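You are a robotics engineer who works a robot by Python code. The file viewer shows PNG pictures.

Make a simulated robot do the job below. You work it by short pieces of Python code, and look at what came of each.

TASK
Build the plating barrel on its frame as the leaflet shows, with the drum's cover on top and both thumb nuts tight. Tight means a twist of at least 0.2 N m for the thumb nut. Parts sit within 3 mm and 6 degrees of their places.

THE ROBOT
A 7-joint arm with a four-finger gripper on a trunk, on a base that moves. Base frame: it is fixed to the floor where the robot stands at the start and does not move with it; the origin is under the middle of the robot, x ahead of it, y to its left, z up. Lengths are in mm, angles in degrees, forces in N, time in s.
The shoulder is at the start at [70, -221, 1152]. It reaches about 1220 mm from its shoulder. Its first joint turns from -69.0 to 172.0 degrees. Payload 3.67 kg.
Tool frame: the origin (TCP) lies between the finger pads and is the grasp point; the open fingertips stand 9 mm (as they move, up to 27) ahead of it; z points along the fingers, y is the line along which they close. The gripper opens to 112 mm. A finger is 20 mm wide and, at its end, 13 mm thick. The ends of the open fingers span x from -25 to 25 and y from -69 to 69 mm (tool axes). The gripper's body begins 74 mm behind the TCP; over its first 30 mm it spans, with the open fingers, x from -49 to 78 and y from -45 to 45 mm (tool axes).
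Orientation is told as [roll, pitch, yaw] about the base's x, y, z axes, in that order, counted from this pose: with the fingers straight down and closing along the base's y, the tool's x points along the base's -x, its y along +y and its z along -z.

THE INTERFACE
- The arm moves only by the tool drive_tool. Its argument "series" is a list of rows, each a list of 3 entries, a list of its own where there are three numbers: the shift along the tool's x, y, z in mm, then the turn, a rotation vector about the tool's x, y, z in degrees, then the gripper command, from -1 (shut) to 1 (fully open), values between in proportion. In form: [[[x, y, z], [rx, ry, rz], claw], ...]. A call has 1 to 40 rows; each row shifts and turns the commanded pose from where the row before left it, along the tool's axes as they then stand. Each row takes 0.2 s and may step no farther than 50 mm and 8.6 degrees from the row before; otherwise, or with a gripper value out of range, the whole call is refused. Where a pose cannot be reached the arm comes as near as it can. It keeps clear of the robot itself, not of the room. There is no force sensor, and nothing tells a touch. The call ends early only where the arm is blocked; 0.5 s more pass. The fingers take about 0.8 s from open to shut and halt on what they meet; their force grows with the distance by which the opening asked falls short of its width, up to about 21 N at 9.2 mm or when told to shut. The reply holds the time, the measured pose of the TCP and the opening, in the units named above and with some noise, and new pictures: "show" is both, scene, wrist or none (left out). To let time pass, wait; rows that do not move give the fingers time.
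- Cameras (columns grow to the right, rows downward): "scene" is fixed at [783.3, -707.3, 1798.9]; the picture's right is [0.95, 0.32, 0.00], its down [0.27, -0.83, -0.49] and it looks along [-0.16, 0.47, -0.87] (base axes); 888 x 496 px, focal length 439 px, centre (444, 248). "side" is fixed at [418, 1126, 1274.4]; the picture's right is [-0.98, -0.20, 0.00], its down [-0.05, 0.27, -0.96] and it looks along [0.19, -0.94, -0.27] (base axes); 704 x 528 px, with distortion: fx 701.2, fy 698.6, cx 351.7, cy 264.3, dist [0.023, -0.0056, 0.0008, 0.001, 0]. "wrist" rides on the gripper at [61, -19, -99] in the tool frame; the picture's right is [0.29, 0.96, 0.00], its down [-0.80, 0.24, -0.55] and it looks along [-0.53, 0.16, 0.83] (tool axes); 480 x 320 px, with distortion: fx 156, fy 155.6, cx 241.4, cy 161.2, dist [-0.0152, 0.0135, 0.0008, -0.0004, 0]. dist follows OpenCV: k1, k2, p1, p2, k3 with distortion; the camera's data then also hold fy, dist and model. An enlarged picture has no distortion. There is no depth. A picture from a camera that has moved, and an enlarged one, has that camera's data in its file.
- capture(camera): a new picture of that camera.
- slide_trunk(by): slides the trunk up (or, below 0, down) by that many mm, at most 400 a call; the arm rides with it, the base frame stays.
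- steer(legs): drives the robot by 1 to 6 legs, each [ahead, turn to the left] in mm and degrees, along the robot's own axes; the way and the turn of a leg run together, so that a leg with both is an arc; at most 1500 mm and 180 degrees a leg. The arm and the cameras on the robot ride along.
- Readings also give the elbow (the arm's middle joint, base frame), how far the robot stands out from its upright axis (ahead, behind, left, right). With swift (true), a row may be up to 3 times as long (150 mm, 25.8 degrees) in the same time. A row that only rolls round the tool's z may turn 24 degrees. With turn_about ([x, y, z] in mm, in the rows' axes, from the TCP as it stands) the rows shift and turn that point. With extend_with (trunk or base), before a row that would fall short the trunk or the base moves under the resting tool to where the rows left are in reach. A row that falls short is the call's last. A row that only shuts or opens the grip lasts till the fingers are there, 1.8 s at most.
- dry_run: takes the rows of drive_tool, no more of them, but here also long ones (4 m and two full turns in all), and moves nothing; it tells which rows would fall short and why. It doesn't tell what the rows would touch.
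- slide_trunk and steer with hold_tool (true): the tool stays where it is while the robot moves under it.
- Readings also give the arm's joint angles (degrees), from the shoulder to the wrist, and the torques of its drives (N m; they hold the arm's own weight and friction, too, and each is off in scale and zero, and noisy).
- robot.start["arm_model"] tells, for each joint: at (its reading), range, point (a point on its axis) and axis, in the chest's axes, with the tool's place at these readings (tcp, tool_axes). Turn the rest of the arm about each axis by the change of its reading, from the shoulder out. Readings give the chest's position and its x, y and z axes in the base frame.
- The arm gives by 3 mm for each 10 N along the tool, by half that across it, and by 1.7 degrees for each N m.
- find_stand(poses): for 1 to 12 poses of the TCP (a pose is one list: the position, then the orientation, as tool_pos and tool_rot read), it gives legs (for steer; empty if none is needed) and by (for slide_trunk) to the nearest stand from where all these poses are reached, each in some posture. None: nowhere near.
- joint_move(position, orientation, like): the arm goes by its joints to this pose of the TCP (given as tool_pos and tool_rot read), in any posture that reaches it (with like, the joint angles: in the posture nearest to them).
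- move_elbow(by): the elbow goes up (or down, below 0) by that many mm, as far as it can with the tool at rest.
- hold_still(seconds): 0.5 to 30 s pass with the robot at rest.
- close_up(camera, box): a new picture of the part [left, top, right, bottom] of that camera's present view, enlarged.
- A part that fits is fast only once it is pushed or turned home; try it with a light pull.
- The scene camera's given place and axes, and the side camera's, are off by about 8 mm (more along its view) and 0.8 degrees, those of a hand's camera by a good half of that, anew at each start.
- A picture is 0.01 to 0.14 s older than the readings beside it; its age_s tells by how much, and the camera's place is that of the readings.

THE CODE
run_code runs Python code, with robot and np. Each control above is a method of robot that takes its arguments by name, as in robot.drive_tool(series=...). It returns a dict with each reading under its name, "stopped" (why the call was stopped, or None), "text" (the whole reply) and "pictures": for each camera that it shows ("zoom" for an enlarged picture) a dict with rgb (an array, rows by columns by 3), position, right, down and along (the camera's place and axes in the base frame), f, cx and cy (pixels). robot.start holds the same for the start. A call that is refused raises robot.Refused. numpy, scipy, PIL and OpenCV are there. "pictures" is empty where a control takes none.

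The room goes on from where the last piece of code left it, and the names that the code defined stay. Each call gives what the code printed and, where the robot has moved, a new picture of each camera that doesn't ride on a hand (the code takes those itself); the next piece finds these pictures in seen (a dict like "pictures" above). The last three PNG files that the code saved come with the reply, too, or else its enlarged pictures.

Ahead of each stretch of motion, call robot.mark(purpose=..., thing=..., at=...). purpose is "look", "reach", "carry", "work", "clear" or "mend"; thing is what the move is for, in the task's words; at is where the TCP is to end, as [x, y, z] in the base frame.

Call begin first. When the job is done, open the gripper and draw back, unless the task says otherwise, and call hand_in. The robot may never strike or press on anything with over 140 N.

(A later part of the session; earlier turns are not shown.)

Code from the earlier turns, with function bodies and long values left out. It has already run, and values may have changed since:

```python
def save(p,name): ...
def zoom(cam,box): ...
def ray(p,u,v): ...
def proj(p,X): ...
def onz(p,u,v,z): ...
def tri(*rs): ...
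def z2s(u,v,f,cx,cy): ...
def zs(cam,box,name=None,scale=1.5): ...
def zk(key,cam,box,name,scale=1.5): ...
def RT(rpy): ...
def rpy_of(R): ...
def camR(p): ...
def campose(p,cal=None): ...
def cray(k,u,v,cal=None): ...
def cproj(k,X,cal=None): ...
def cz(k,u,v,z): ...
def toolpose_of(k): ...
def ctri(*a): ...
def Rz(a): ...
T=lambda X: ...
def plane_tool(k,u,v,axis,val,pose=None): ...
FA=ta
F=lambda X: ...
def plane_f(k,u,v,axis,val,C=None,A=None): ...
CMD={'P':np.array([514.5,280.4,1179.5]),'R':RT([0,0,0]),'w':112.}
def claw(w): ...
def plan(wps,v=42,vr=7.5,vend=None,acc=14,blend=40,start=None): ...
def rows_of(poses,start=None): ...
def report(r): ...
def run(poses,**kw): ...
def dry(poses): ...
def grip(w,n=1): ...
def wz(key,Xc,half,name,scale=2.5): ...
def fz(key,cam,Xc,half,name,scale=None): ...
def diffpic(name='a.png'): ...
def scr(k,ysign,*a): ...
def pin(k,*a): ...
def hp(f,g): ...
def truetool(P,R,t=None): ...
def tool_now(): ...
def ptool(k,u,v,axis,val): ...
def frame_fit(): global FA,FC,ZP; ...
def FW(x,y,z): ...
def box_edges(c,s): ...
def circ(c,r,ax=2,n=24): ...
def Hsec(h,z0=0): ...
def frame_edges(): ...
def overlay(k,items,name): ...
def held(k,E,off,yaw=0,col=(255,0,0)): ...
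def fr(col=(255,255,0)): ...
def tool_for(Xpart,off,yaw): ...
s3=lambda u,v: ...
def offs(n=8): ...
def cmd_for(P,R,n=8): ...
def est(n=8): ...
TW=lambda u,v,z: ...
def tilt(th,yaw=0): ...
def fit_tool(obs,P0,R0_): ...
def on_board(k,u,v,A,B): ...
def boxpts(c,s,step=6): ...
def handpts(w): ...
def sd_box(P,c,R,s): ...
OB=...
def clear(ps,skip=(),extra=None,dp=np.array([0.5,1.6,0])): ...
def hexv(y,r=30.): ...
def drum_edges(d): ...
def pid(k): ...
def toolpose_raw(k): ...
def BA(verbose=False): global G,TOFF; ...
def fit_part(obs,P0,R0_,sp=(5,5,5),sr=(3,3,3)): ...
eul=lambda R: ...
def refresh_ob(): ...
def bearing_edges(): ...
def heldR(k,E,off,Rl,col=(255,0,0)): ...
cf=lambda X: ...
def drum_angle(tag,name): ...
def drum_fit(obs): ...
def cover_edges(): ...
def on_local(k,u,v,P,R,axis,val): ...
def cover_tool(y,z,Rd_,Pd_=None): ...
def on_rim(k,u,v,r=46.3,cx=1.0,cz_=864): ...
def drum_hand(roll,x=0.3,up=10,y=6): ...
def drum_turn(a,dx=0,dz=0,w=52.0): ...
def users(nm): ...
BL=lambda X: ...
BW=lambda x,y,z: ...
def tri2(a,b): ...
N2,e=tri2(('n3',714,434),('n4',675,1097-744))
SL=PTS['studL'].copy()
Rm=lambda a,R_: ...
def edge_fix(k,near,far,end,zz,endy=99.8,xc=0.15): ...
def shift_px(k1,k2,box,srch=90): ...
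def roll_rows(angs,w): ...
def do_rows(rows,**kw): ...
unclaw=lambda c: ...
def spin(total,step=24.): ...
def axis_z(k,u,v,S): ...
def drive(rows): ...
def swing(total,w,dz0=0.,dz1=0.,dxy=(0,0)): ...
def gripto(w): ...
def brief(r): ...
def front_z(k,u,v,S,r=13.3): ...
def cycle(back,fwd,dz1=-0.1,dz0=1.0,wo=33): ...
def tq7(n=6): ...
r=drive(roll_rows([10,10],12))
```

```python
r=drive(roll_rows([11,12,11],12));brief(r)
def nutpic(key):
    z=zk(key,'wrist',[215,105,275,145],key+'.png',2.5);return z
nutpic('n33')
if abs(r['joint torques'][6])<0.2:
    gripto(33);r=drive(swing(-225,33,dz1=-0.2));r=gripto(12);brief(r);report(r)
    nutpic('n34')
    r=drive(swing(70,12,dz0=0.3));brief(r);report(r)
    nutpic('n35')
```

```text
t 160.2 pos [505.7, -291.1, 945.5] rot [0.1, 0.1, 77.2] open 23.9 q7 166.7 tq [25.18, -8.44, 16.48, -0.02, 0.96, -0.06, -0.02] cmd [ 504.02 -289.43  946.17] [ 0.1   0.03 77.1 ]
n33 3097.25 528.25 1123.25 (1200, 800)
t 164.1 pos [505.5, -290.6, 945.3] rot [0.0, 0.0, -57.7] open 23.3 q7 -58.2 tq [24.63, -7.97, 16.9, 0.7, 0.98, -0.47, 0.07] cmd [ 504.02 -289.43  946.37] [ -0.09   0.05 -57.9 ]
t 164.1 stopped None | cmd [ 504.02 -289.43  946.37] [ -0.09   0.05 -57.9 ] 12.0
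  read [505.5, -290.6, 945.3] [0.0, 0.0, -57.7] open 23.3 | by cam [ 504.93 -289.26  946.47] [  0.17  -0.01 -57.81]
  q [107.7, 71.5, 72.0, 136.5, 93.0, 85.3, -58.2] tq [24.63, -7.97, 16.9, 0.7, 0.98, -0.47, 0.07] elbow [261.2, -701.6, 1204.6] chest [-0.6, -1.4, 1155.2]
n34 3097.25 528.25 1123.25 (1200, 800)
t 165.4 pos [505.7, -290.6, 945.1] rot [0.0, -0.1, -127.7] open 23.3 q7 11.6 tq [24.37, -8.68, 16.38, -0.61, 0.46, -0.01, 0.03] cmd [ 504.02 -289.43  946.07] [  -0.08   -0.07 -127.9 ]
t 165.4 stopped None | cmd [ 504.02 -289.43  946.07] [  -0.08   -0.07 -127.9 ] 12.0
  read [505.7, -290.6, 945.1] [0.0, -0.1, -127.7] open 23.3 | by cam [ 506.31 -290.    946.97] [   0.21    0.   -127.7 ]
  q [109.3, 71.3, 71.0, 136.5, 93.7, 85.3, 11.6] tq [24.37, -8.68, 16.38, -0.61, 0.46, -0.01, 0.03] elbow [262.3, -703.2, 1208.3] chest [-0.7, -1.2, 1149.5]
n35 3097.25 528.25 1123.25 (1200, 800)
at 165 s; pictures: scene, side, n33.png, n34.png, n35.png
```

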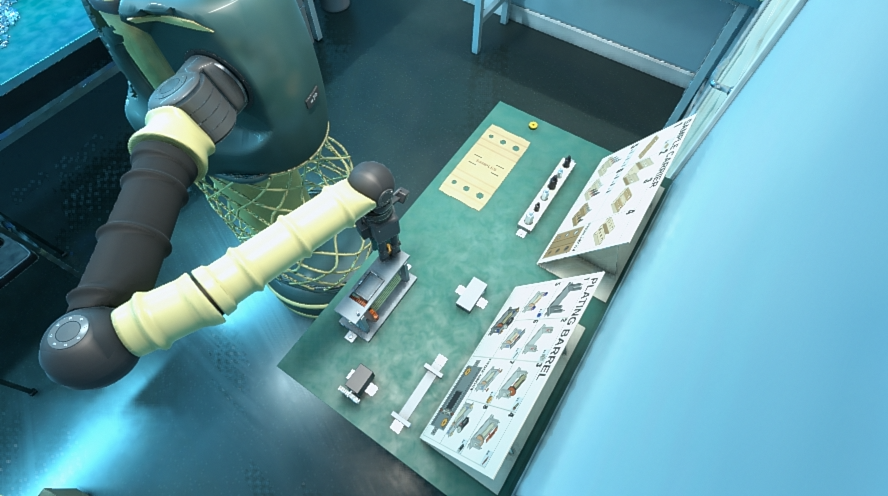

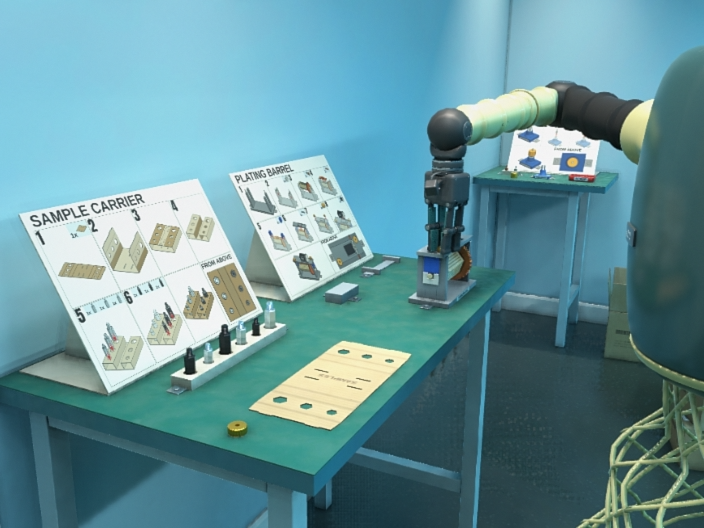

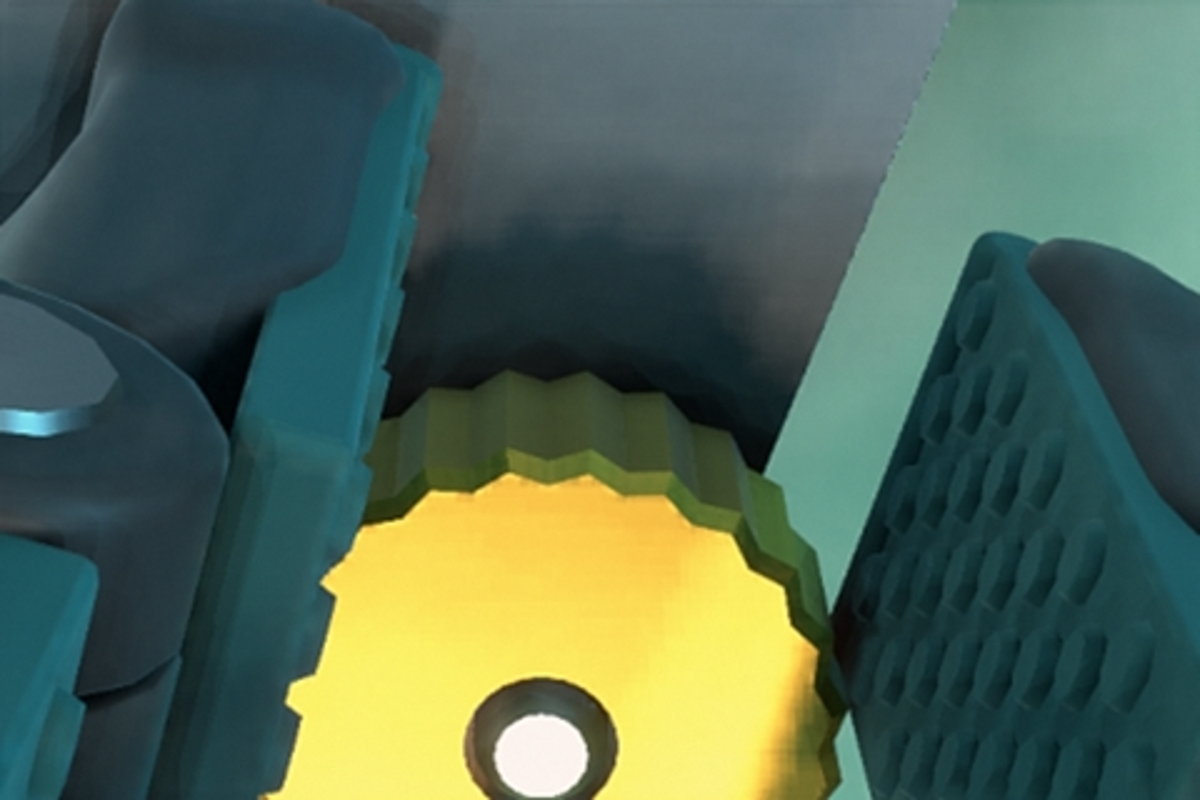

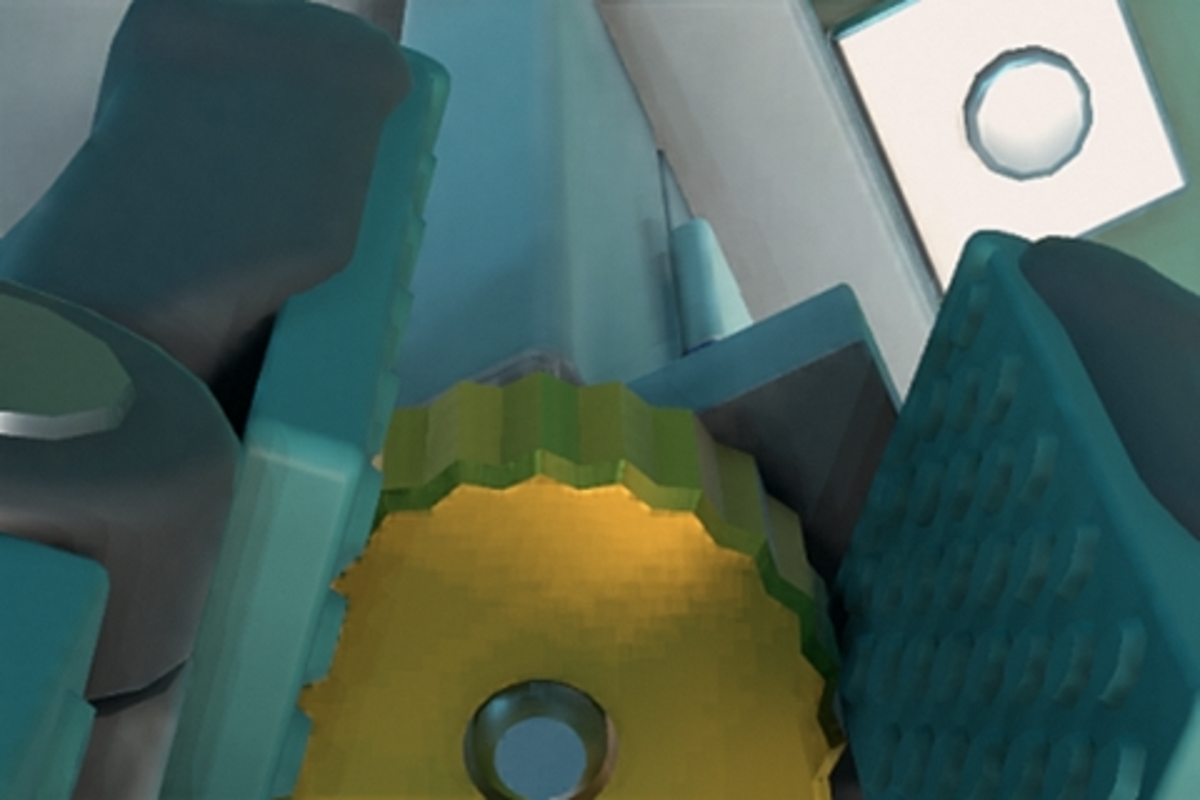

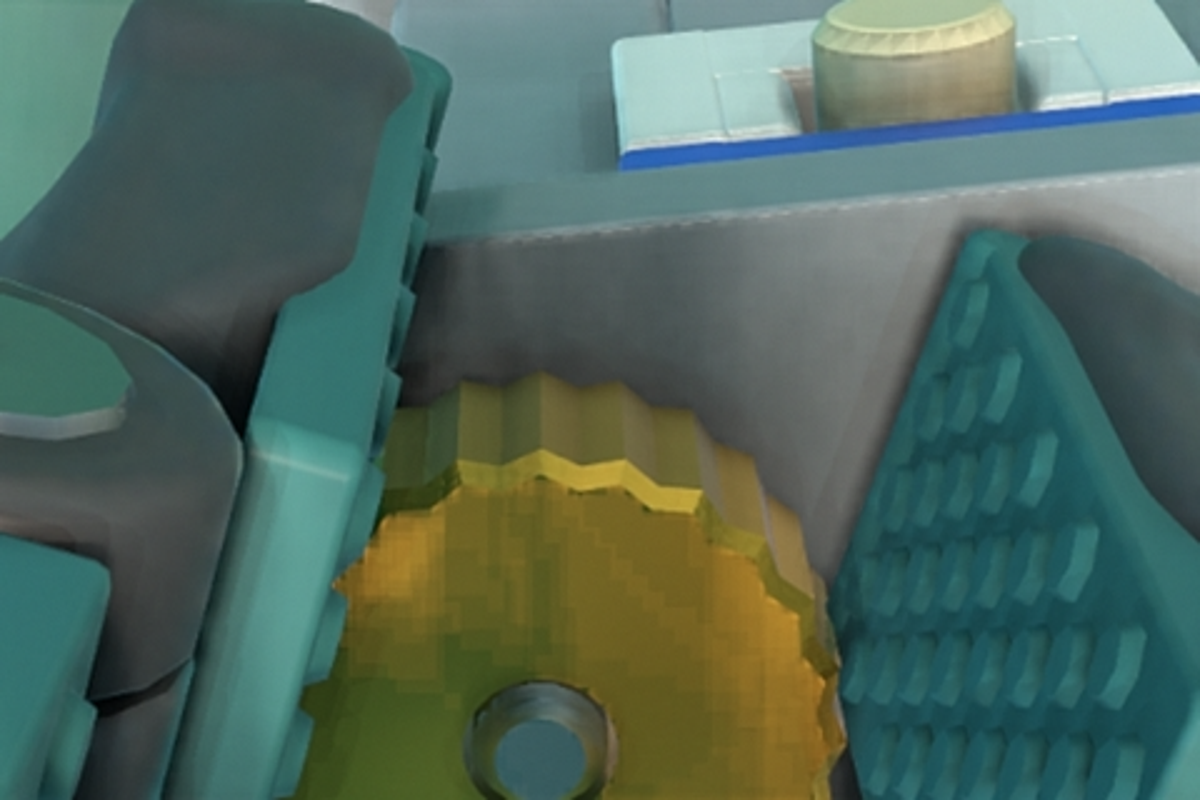

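```python
def nutpic(key):
    z=zk(key,'wrist',[212,118,278,162],key+'.png',2.5);return z
TQ=[]
for i in range(6):
    r=drive(roll_rows([12,12],12));brief(r);TQ.append(r['joint torques'][6])
    if abs(r['joint torques'][6])>0.2: break
report(r);nutpic('n36');fz('n37','side',SL+[0,0,0],18,'n37.png')
```

```text
t 166.1 pos [505.7, -290.6, 945.0] rot [0.0, -0.1, -151.6] open 23.3 q7 35.5 tq [25.82, -8.44, 16.29, -0.49, 0.9, -0.24, 0.15] cmd [ 504.02 -289.43  946.07] [  -0.04   -0.09 -151.9 ]
t 166.9 pos [505.7, -290.7, 945.0] rot [0.0, 0.0, -175.6] open 23.3 q7 59.6 tq [25.48, -7.52, 16.36, 0.12, 0.79, 0.01, 0.13] cmd [ 504.02 -289.43  946.07] [  -0.    -0.1 -175.9]
t 167.6 pos [505.6, -290.7, 945.0] rot [0.0, 0.1, 160.5] open 23.3 q7 83.4 tq [24.8, -8.34, 15.78, -0.24, 0.76, -0.35, 0.28] cmd [ 504.02 -289.43  946.07] [  0.04  -0.1  160.1 ]
t 167.6 stopped None | cmd [ 504.02 -289.43  946.07] [  0.04  -0.1  160.1 ] 12.0
  read [505.6, -290.7, 945.0] [0.0, 0.1, 160.5] open 23.3 | by cam [ 503.42 -291.16  947.15] [  0.12   0.08 160.56]
  q [109.3, 71.4, 70.3, 136.5, 93.1, 84.7, 83.4] tq [24.8, -8.34, 15.78, -0.24, 0.76, -0.35, 0.28] elbow [263.2, -701.0, 1209.3] chest [0.2, 0.3, 1155.3]
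n36 2819.75 534.75 786.0 (1200, 800)
n37 22182.8 -2180.9 1089.5 (1408, 1050)
at 168 s; pictures: scene, side, n36.png, n37.png
```

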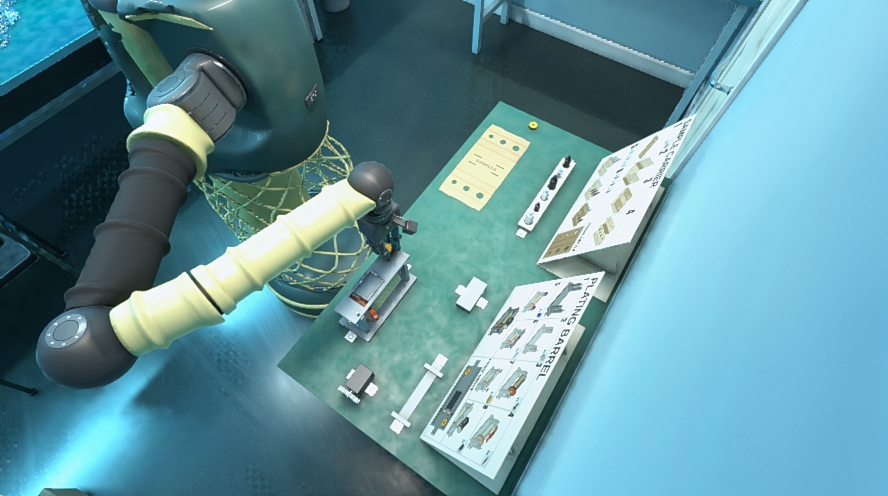

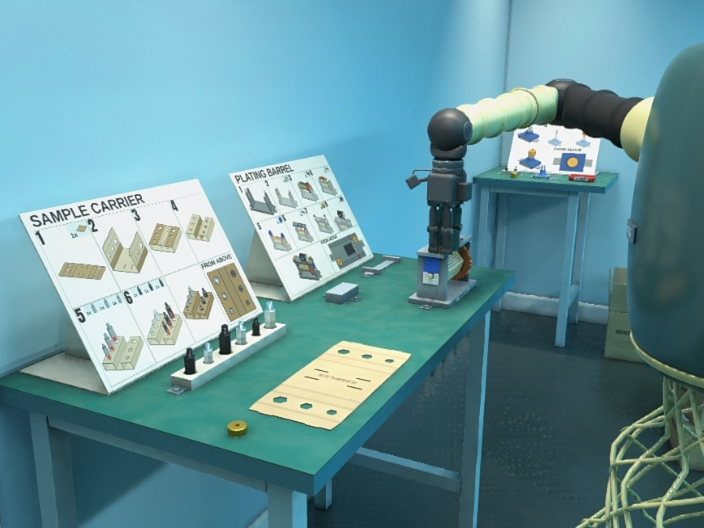

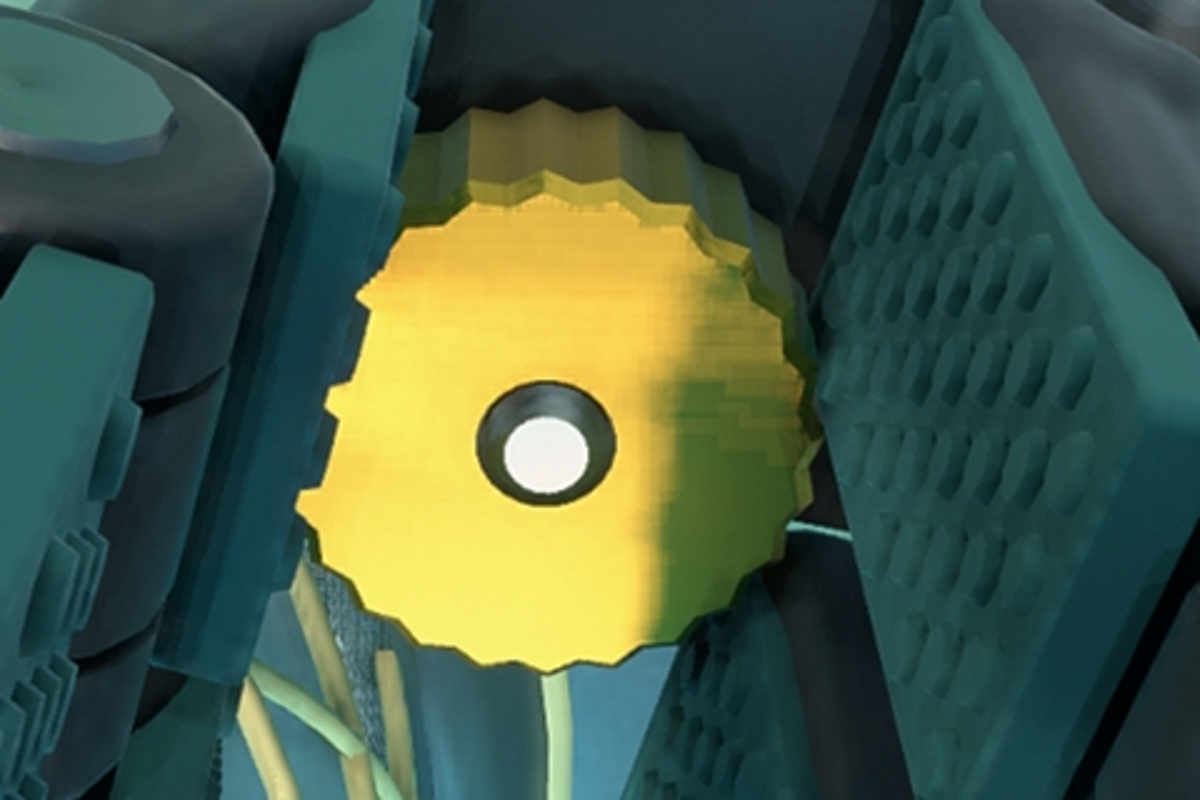

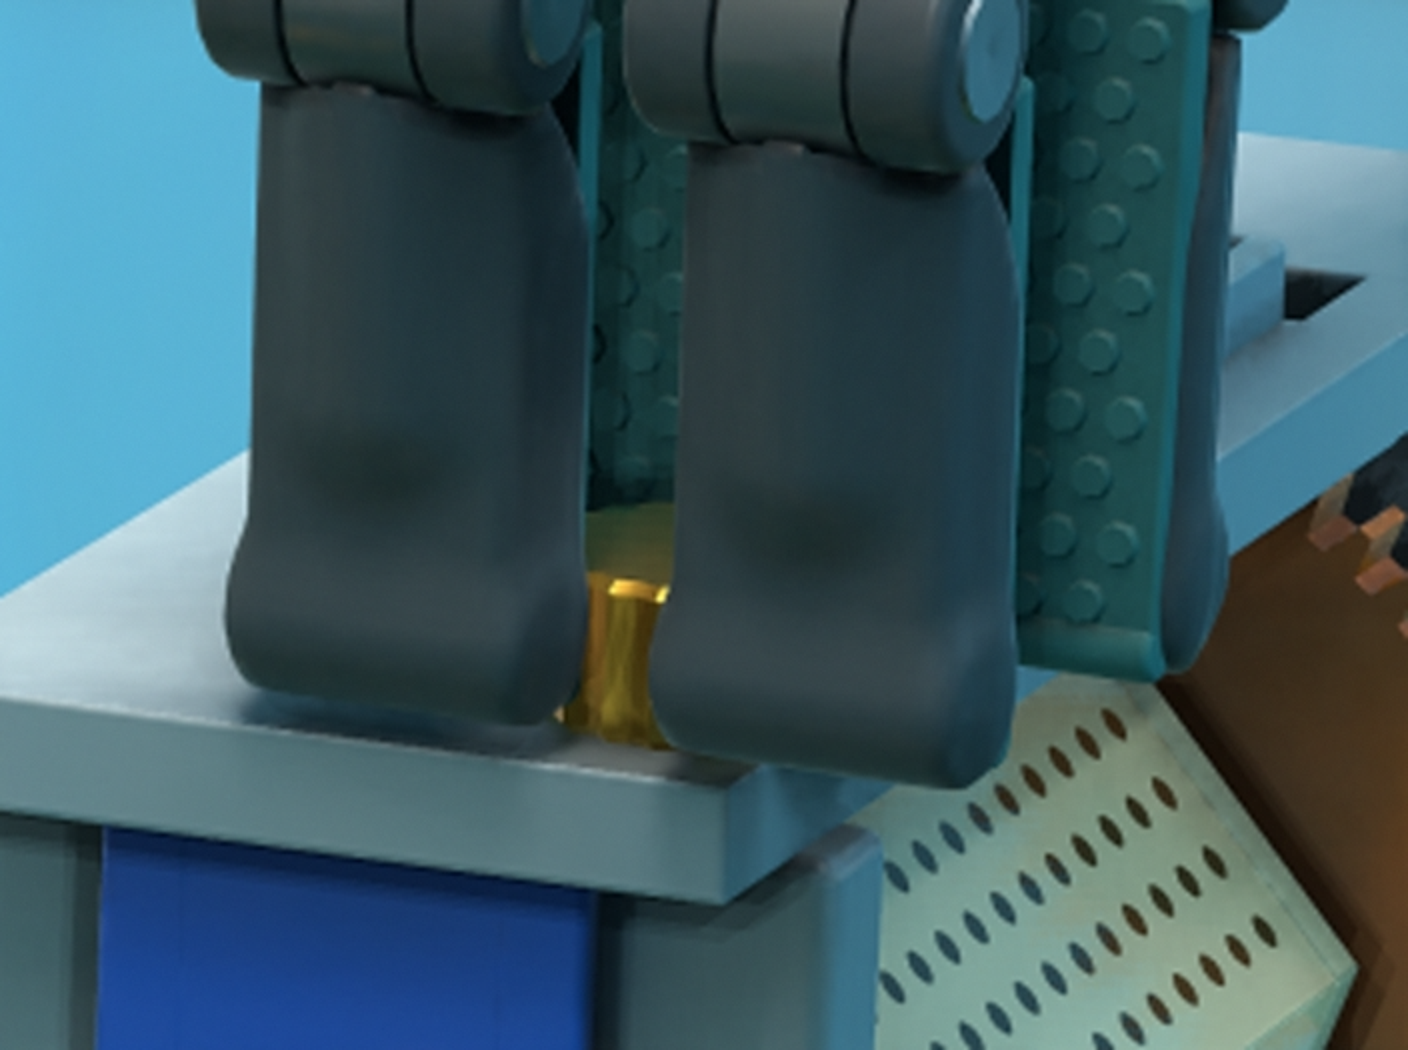

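```python
r=drive(roll_rows([7.5,7.5],12));brief(r)
report(r);nutpic('n38')
```

```text
t 168.4 pos [505.6, -290.7, 944.9] rot [-0.1, 0.0, 145.6] open 23.3 q7 98.3 tq [25.78, -8.51, 15.93, -0.23, 0.72, -0.1, 0.29] cmd [ 504.02 -289.43  946.07] [  0.07  -0.08 145.1 ]
t 168.4 stopped None | cmd [ 504.02 -289.43  946.07] [  0.07  -0.08 145.1 ] 12.0
  read [505.6, -290.7, 944.9] [-0.1, 0.0, 145.6] open 23.3 | by cam [ 504.07 -290.75  946.15] [ -0.     0.04 145.69]
  q [109.9, 71.3, 69.6, 136.5, 93.2, 84.5, 98.3] tq [25.78, -8.51, 15.93, -0.23, 0.72, -0.1, 0.29] elbow [260.9, -702.4, 1211.4] chest [0.2, 0.3, 1155.3]
n38 2819.75 534.75 786.0 (1200, 800)
at 168 s; pictures: scene, side, n38.png
```

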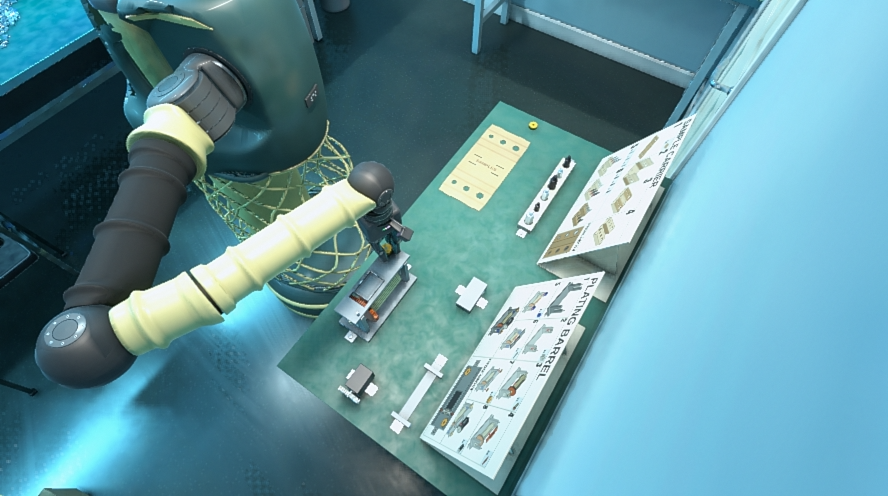

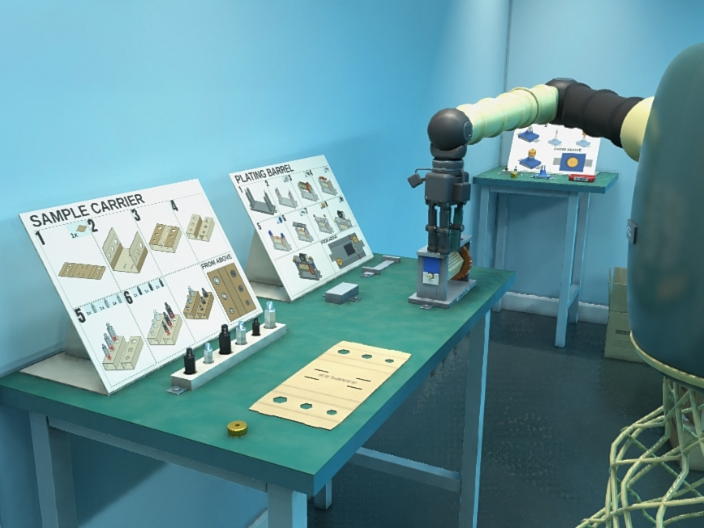

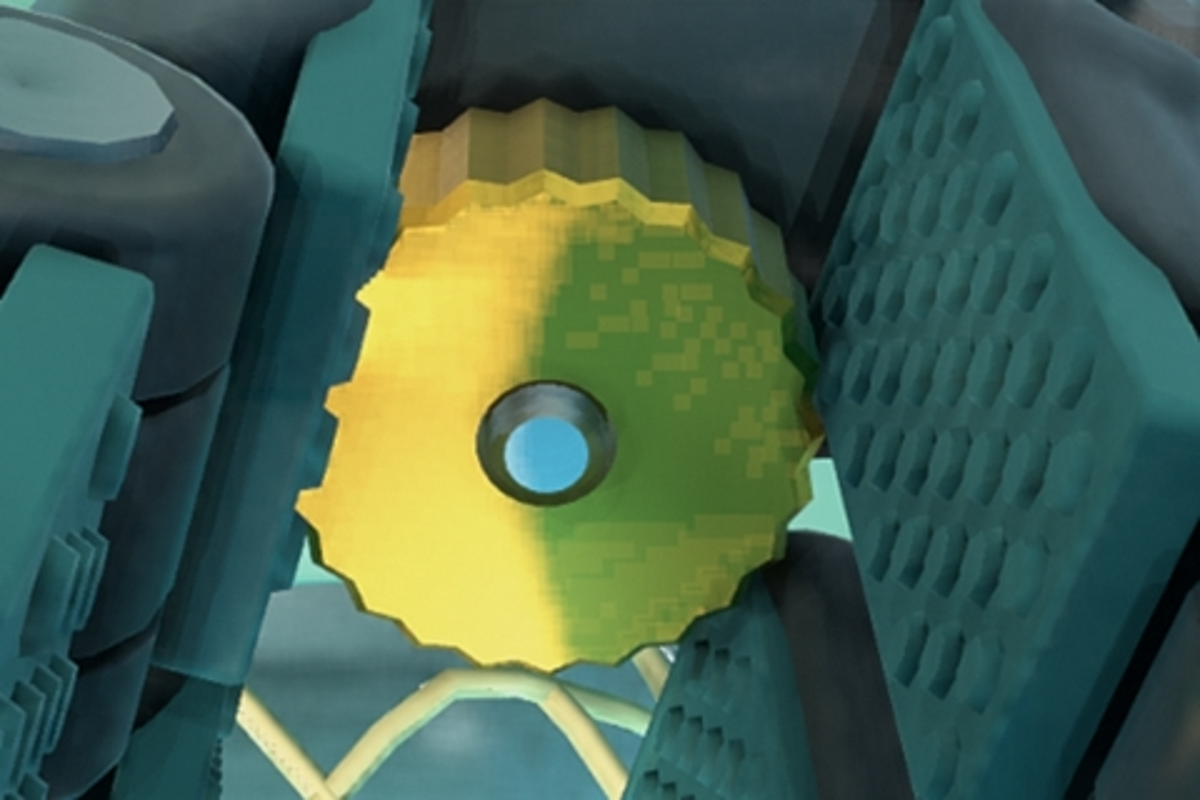

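```python
r=drive(roll_rows([11,11],12));brief(r)
report(r);nutpic('n39')
```

```text
t 169.1 pos [505.4, -290.5, 944.9] rot [-0.2, 0.4, 123.8] open 23.7 q7 120.4 tq [24.98, -8.67, 16.3, 0.48, 1.11, -0.5, 0.34] cmd [ 504.02 -289.43  946.07] [  0.09  -0.05 123.1 ]
t 169.1 stopped None | cmd [ 504.02 -289.43  946.07] [  0.09  -0.05 123.1 ] 12.0
  read [505.4, -290.5, 944.9] [-0.2, 0.4, 123.8] open 23.7 | by cam [ 503.92 -290.39  946.6 ] [  0.04   0.48 123.9 ]
  q [110.1, 71.2, 69.8, 136.7, 93.2, 84.8, 120.4] tq [24.98, -8.67, 16.3, 0.48, 1.11, -0.5, 0.34] elbow [263.2, -702.1, 1211.2] chest [0.9, -1.2, 1153.3]
n39 2819.75 534.75 786.0 (1200, 800)
at 169 s; pictures: scene, side, n39.png
```

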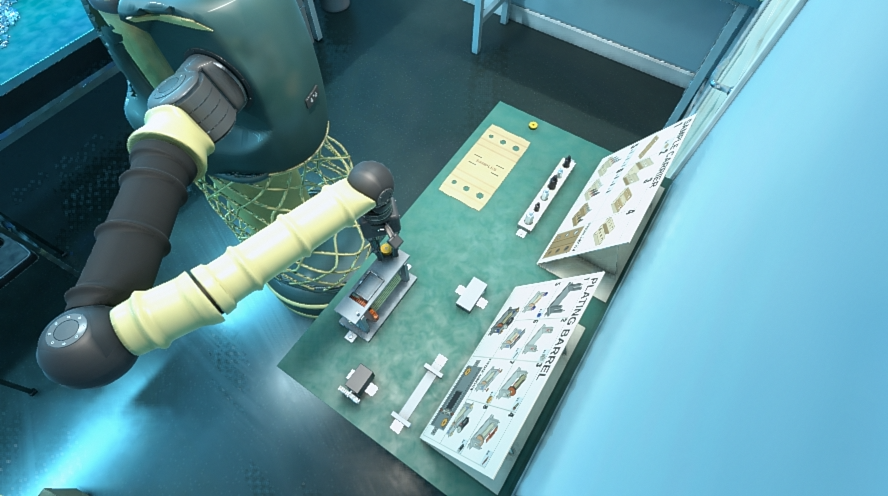

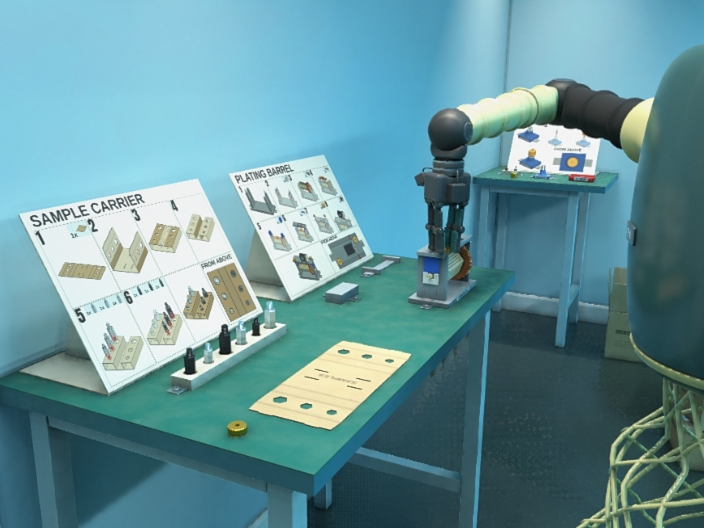

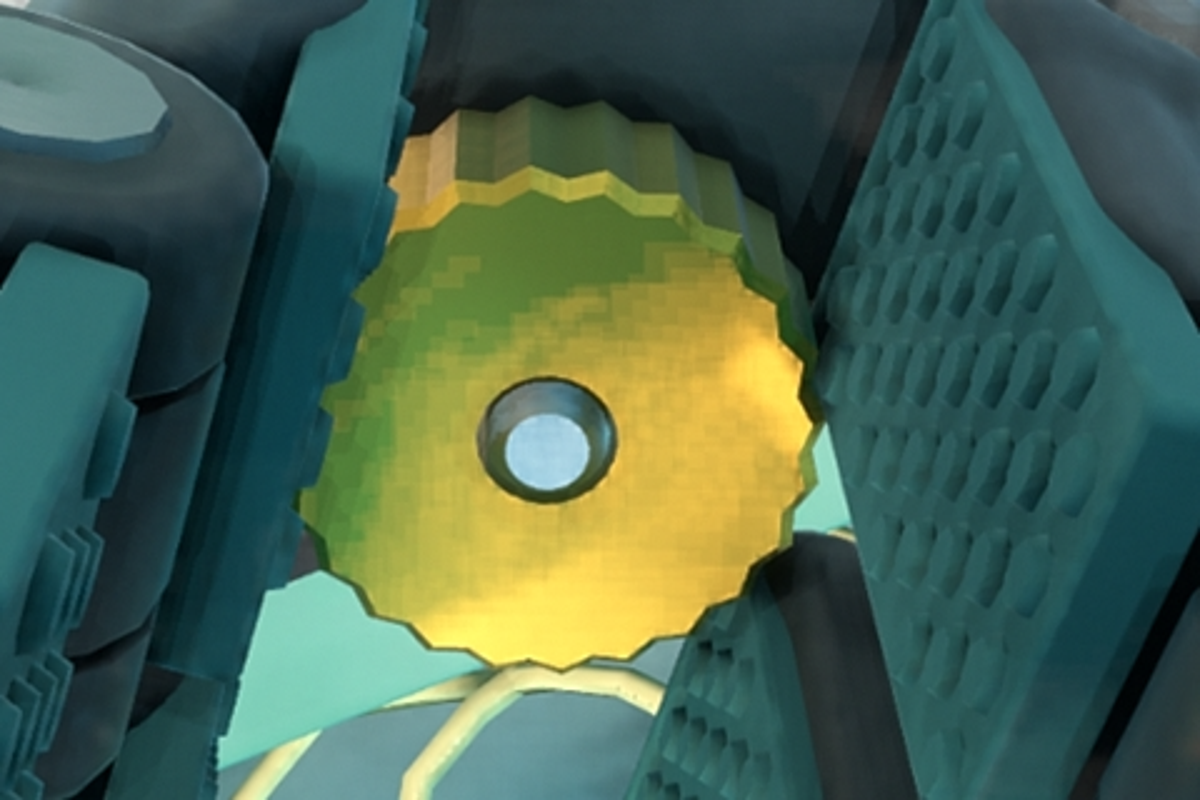

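```python
OB['nutL']=(np.array([SL[0],SL[1],921.7]),Rz(FA),(27,27,11))
Pn,Rn=cmd_for([N2[0],N2[1],830.6],[0,0,-110])
print(Pn,rpy_of(Rn))
P_=CMD['P'].copy();R_0=CMD['R'].copy()
st=dict(P=P_,R=R_0,w=40)
ps2=plan([(P_+[0,0,32],None,40),(Pn+[-30,-85,105],Rm(-14,Rn),40),(Pn+[0,0,42],Rn,40),(Pn,Rn,40,15)],v=48,vr=8.3,blend=45,start=st)
clear(ps2,dp=np.array([0,1.0,-1.5]));dry(ps2)
for p in ps2: print(p[0],rpy_of(p[1]),round(p[2],1))
fz('n40','side',N2-[0,0,5],20,'n40.png');print(cproj('n40',N2))
```

```text
[734.19 318.86 830.4 ] [  -0.1     0.12 -110.22]
clear {'table': (4.3, 21), 'postsL': (24.9, 0), 'studL': (16.8, 0), 'bridgeF': (16.9, 0), 'rimF': (27.2, 0), 'nutL': (5.9, 0)}
22 rows; every row is in reach
[ 504.02 -289.43  959.74] [  0.09  -0.05 123.1 ] 40.0
[ 506.91 -281.88  976.93] [  0.09  -0.05 124.72] 40.0
[ 519.26 -249.59  974.83] [  0.07  -0.06 131.68] 40.0
[ 533.76 -211.68  971.73] [  0.05  -0.06 139.84] 40.0
[ 548.27 -173.76  968.64] [  0.02  -0.05 148.01] 40.0
[ 562.77 -135.85  965.55] [  0.    -0.05 156.17] 40.0
[577.27 -97.93 962.46] [ -0.02  -0.04 164.33] 40.0
[591.78 -60.02 959.37] [ -0.04  -0.03 172.5 ] 40.0
[606.28 -22.11 956.28] [  -0.05   -0.02 -179.34] 40.0
[620.78  15.81 953.18] [  -0.07   -0.   -171.17] 40.0
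[635.29  53.72 950.09] [  -0.08    0.02 -163.01] 40.0
[649.79  91.64 947.  ] [  -0.09    0.04 -154.84] 40.0
[664.29 129.55 943.91] [  -0.1     0.06 -146.68] 40.0
[678.79 167.47 940.82] [  -0.1     0.08 -138.51] 40.0
[693.28 205.37 937.47] [  -0.1     0.1  -130.37] 40.0
[707.19 242.76 925.55] [  -0.1     0.11 -123.  ] 40.0
[719.84 278.19 902.55] [  -0.1     0.12 -116.91] 40.0
[729.07 304.33 883.17] [  -0.1     0.12 -112.61] 40.0
[733.11 315.78 869.15] [  -0.1     0.12 -110.72] 40.0
[734.17 318.79 856.06] [  -0.1     0.12 -110.23] 40.0
[734.19 318.86 841.34] [  -0.1     0.12 -110.22] 40.0
[734.19 318.86 830.4 ] [  -0.1     0.12 -110.22] 40.0
n40 22182.8 4327.9 -4660.1 (1408, 1050)
[[713.22 433.87]]
at 169 s; pictures: scene, side, n40.png
```

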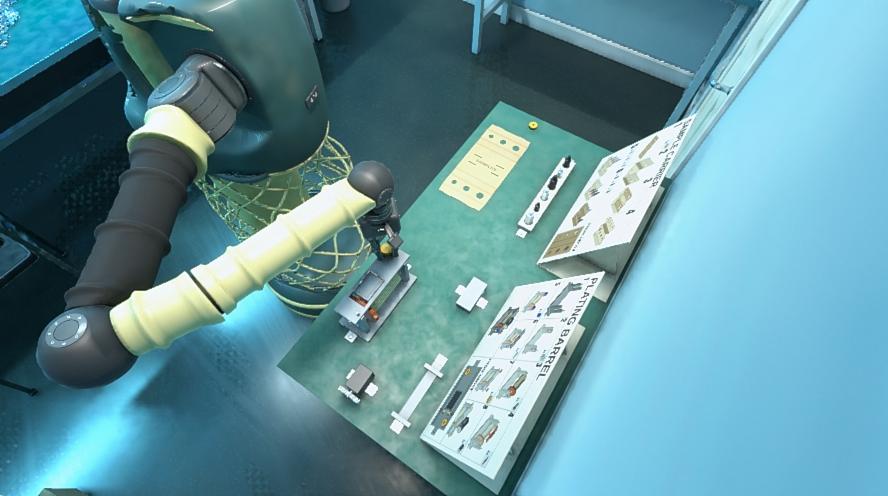

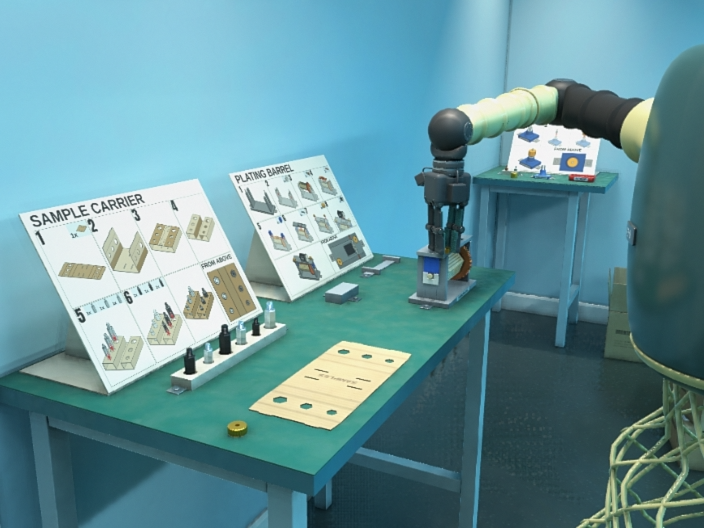

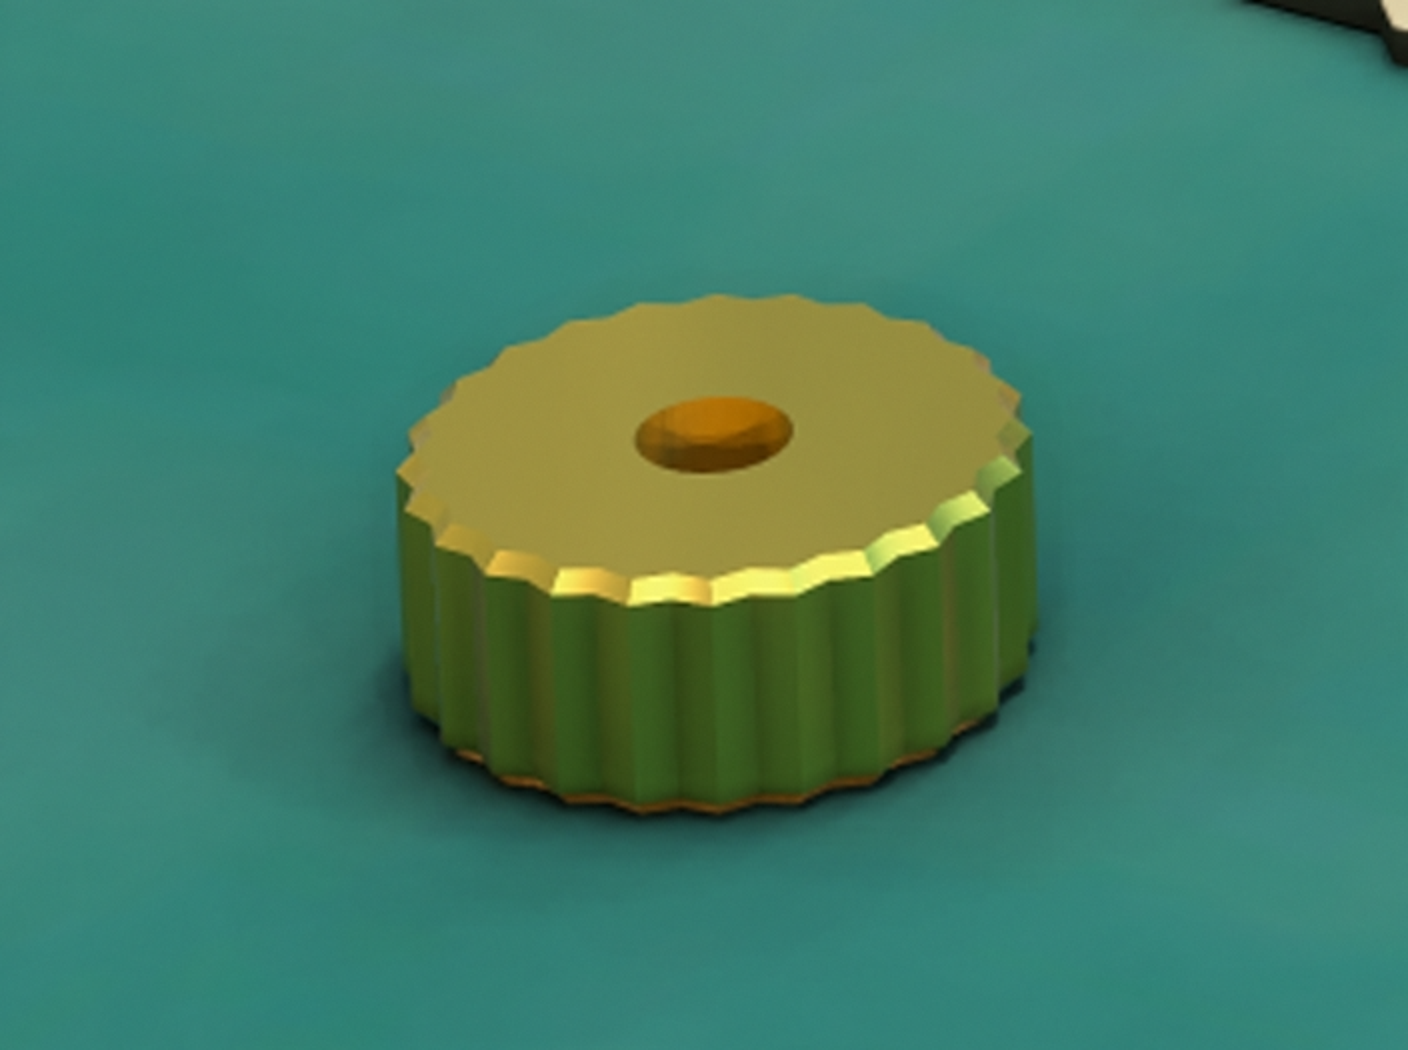

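```python
Pn=np.array([N2[0]+0.2,N2[1]-0.9,831.2]);Rn=RT([-0.1,0.12,-110])
ps2=plan([(P_+[0,0,32],None,40),(Pn+[-30,-85,105],Rm(-14,Rn),40),(Pn+[0,0,42],Rn,40),(Pn,Rn,40,15)],v=48,vr=8.3,blend=45,start=st)
robot.mark(purpose='clear',thing='thumb nut',at=(P_+[0,0,30]).tolist())
r=gripto(40);brief(r)
robot.mark(purpose='reach',thing='thumb nut',at=[N2[0],N2[1],831.0])
r=run(ps2)
wz('n41',N2,50,'n41.png')
fz('n42','side',N2+[0,0,8],28,'n42.png')
fz('n43','side',FW(0,10,900),40,'n43.png')
```

```text
t 169.6 pos [503.8, -289.0, 946.1] rot [-0.3, -0.1, 123.4] open 39.9 q7 120.6 tq [25.42, -7.47, 16.78, -1.59, 0.35, 0.2, 0.04] cmd [ 504.02 -289.43  946.07] [  0.09  -0.05 123.1 ]
t 174.6 stopped None | cmd [734.94 317.55 831.2 ] [  -0.1     0.12 -110.  ] 40.0
  read [734.5, 317.5, 829.5] [0.0, -0.1, -109.6] open 39.9 | by cam [734.81 318.11 830.09] [   0.12   -0.05 -109.6 ]
  q [89.9, -6.2, 77.4, 70.1, 94.3, 78.2, 5.5] tq [51.27, 1.66, 18.99, -1.35, 0.28, 0.15, 0.05] elbow [583.2, -127.8, 1145.2] chest [0.9, -0.3, 1155.4]
n41 1865.75 592.75 631.75 (1200, 800)
n42 17490.2 3561.5 -3340.1 (1408, 1050)
n43 12224.4 -885.7 757.9 (1408, 1050)
at 175 s; pictures: scene, side, n41.png, n42.png, n43.png
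```

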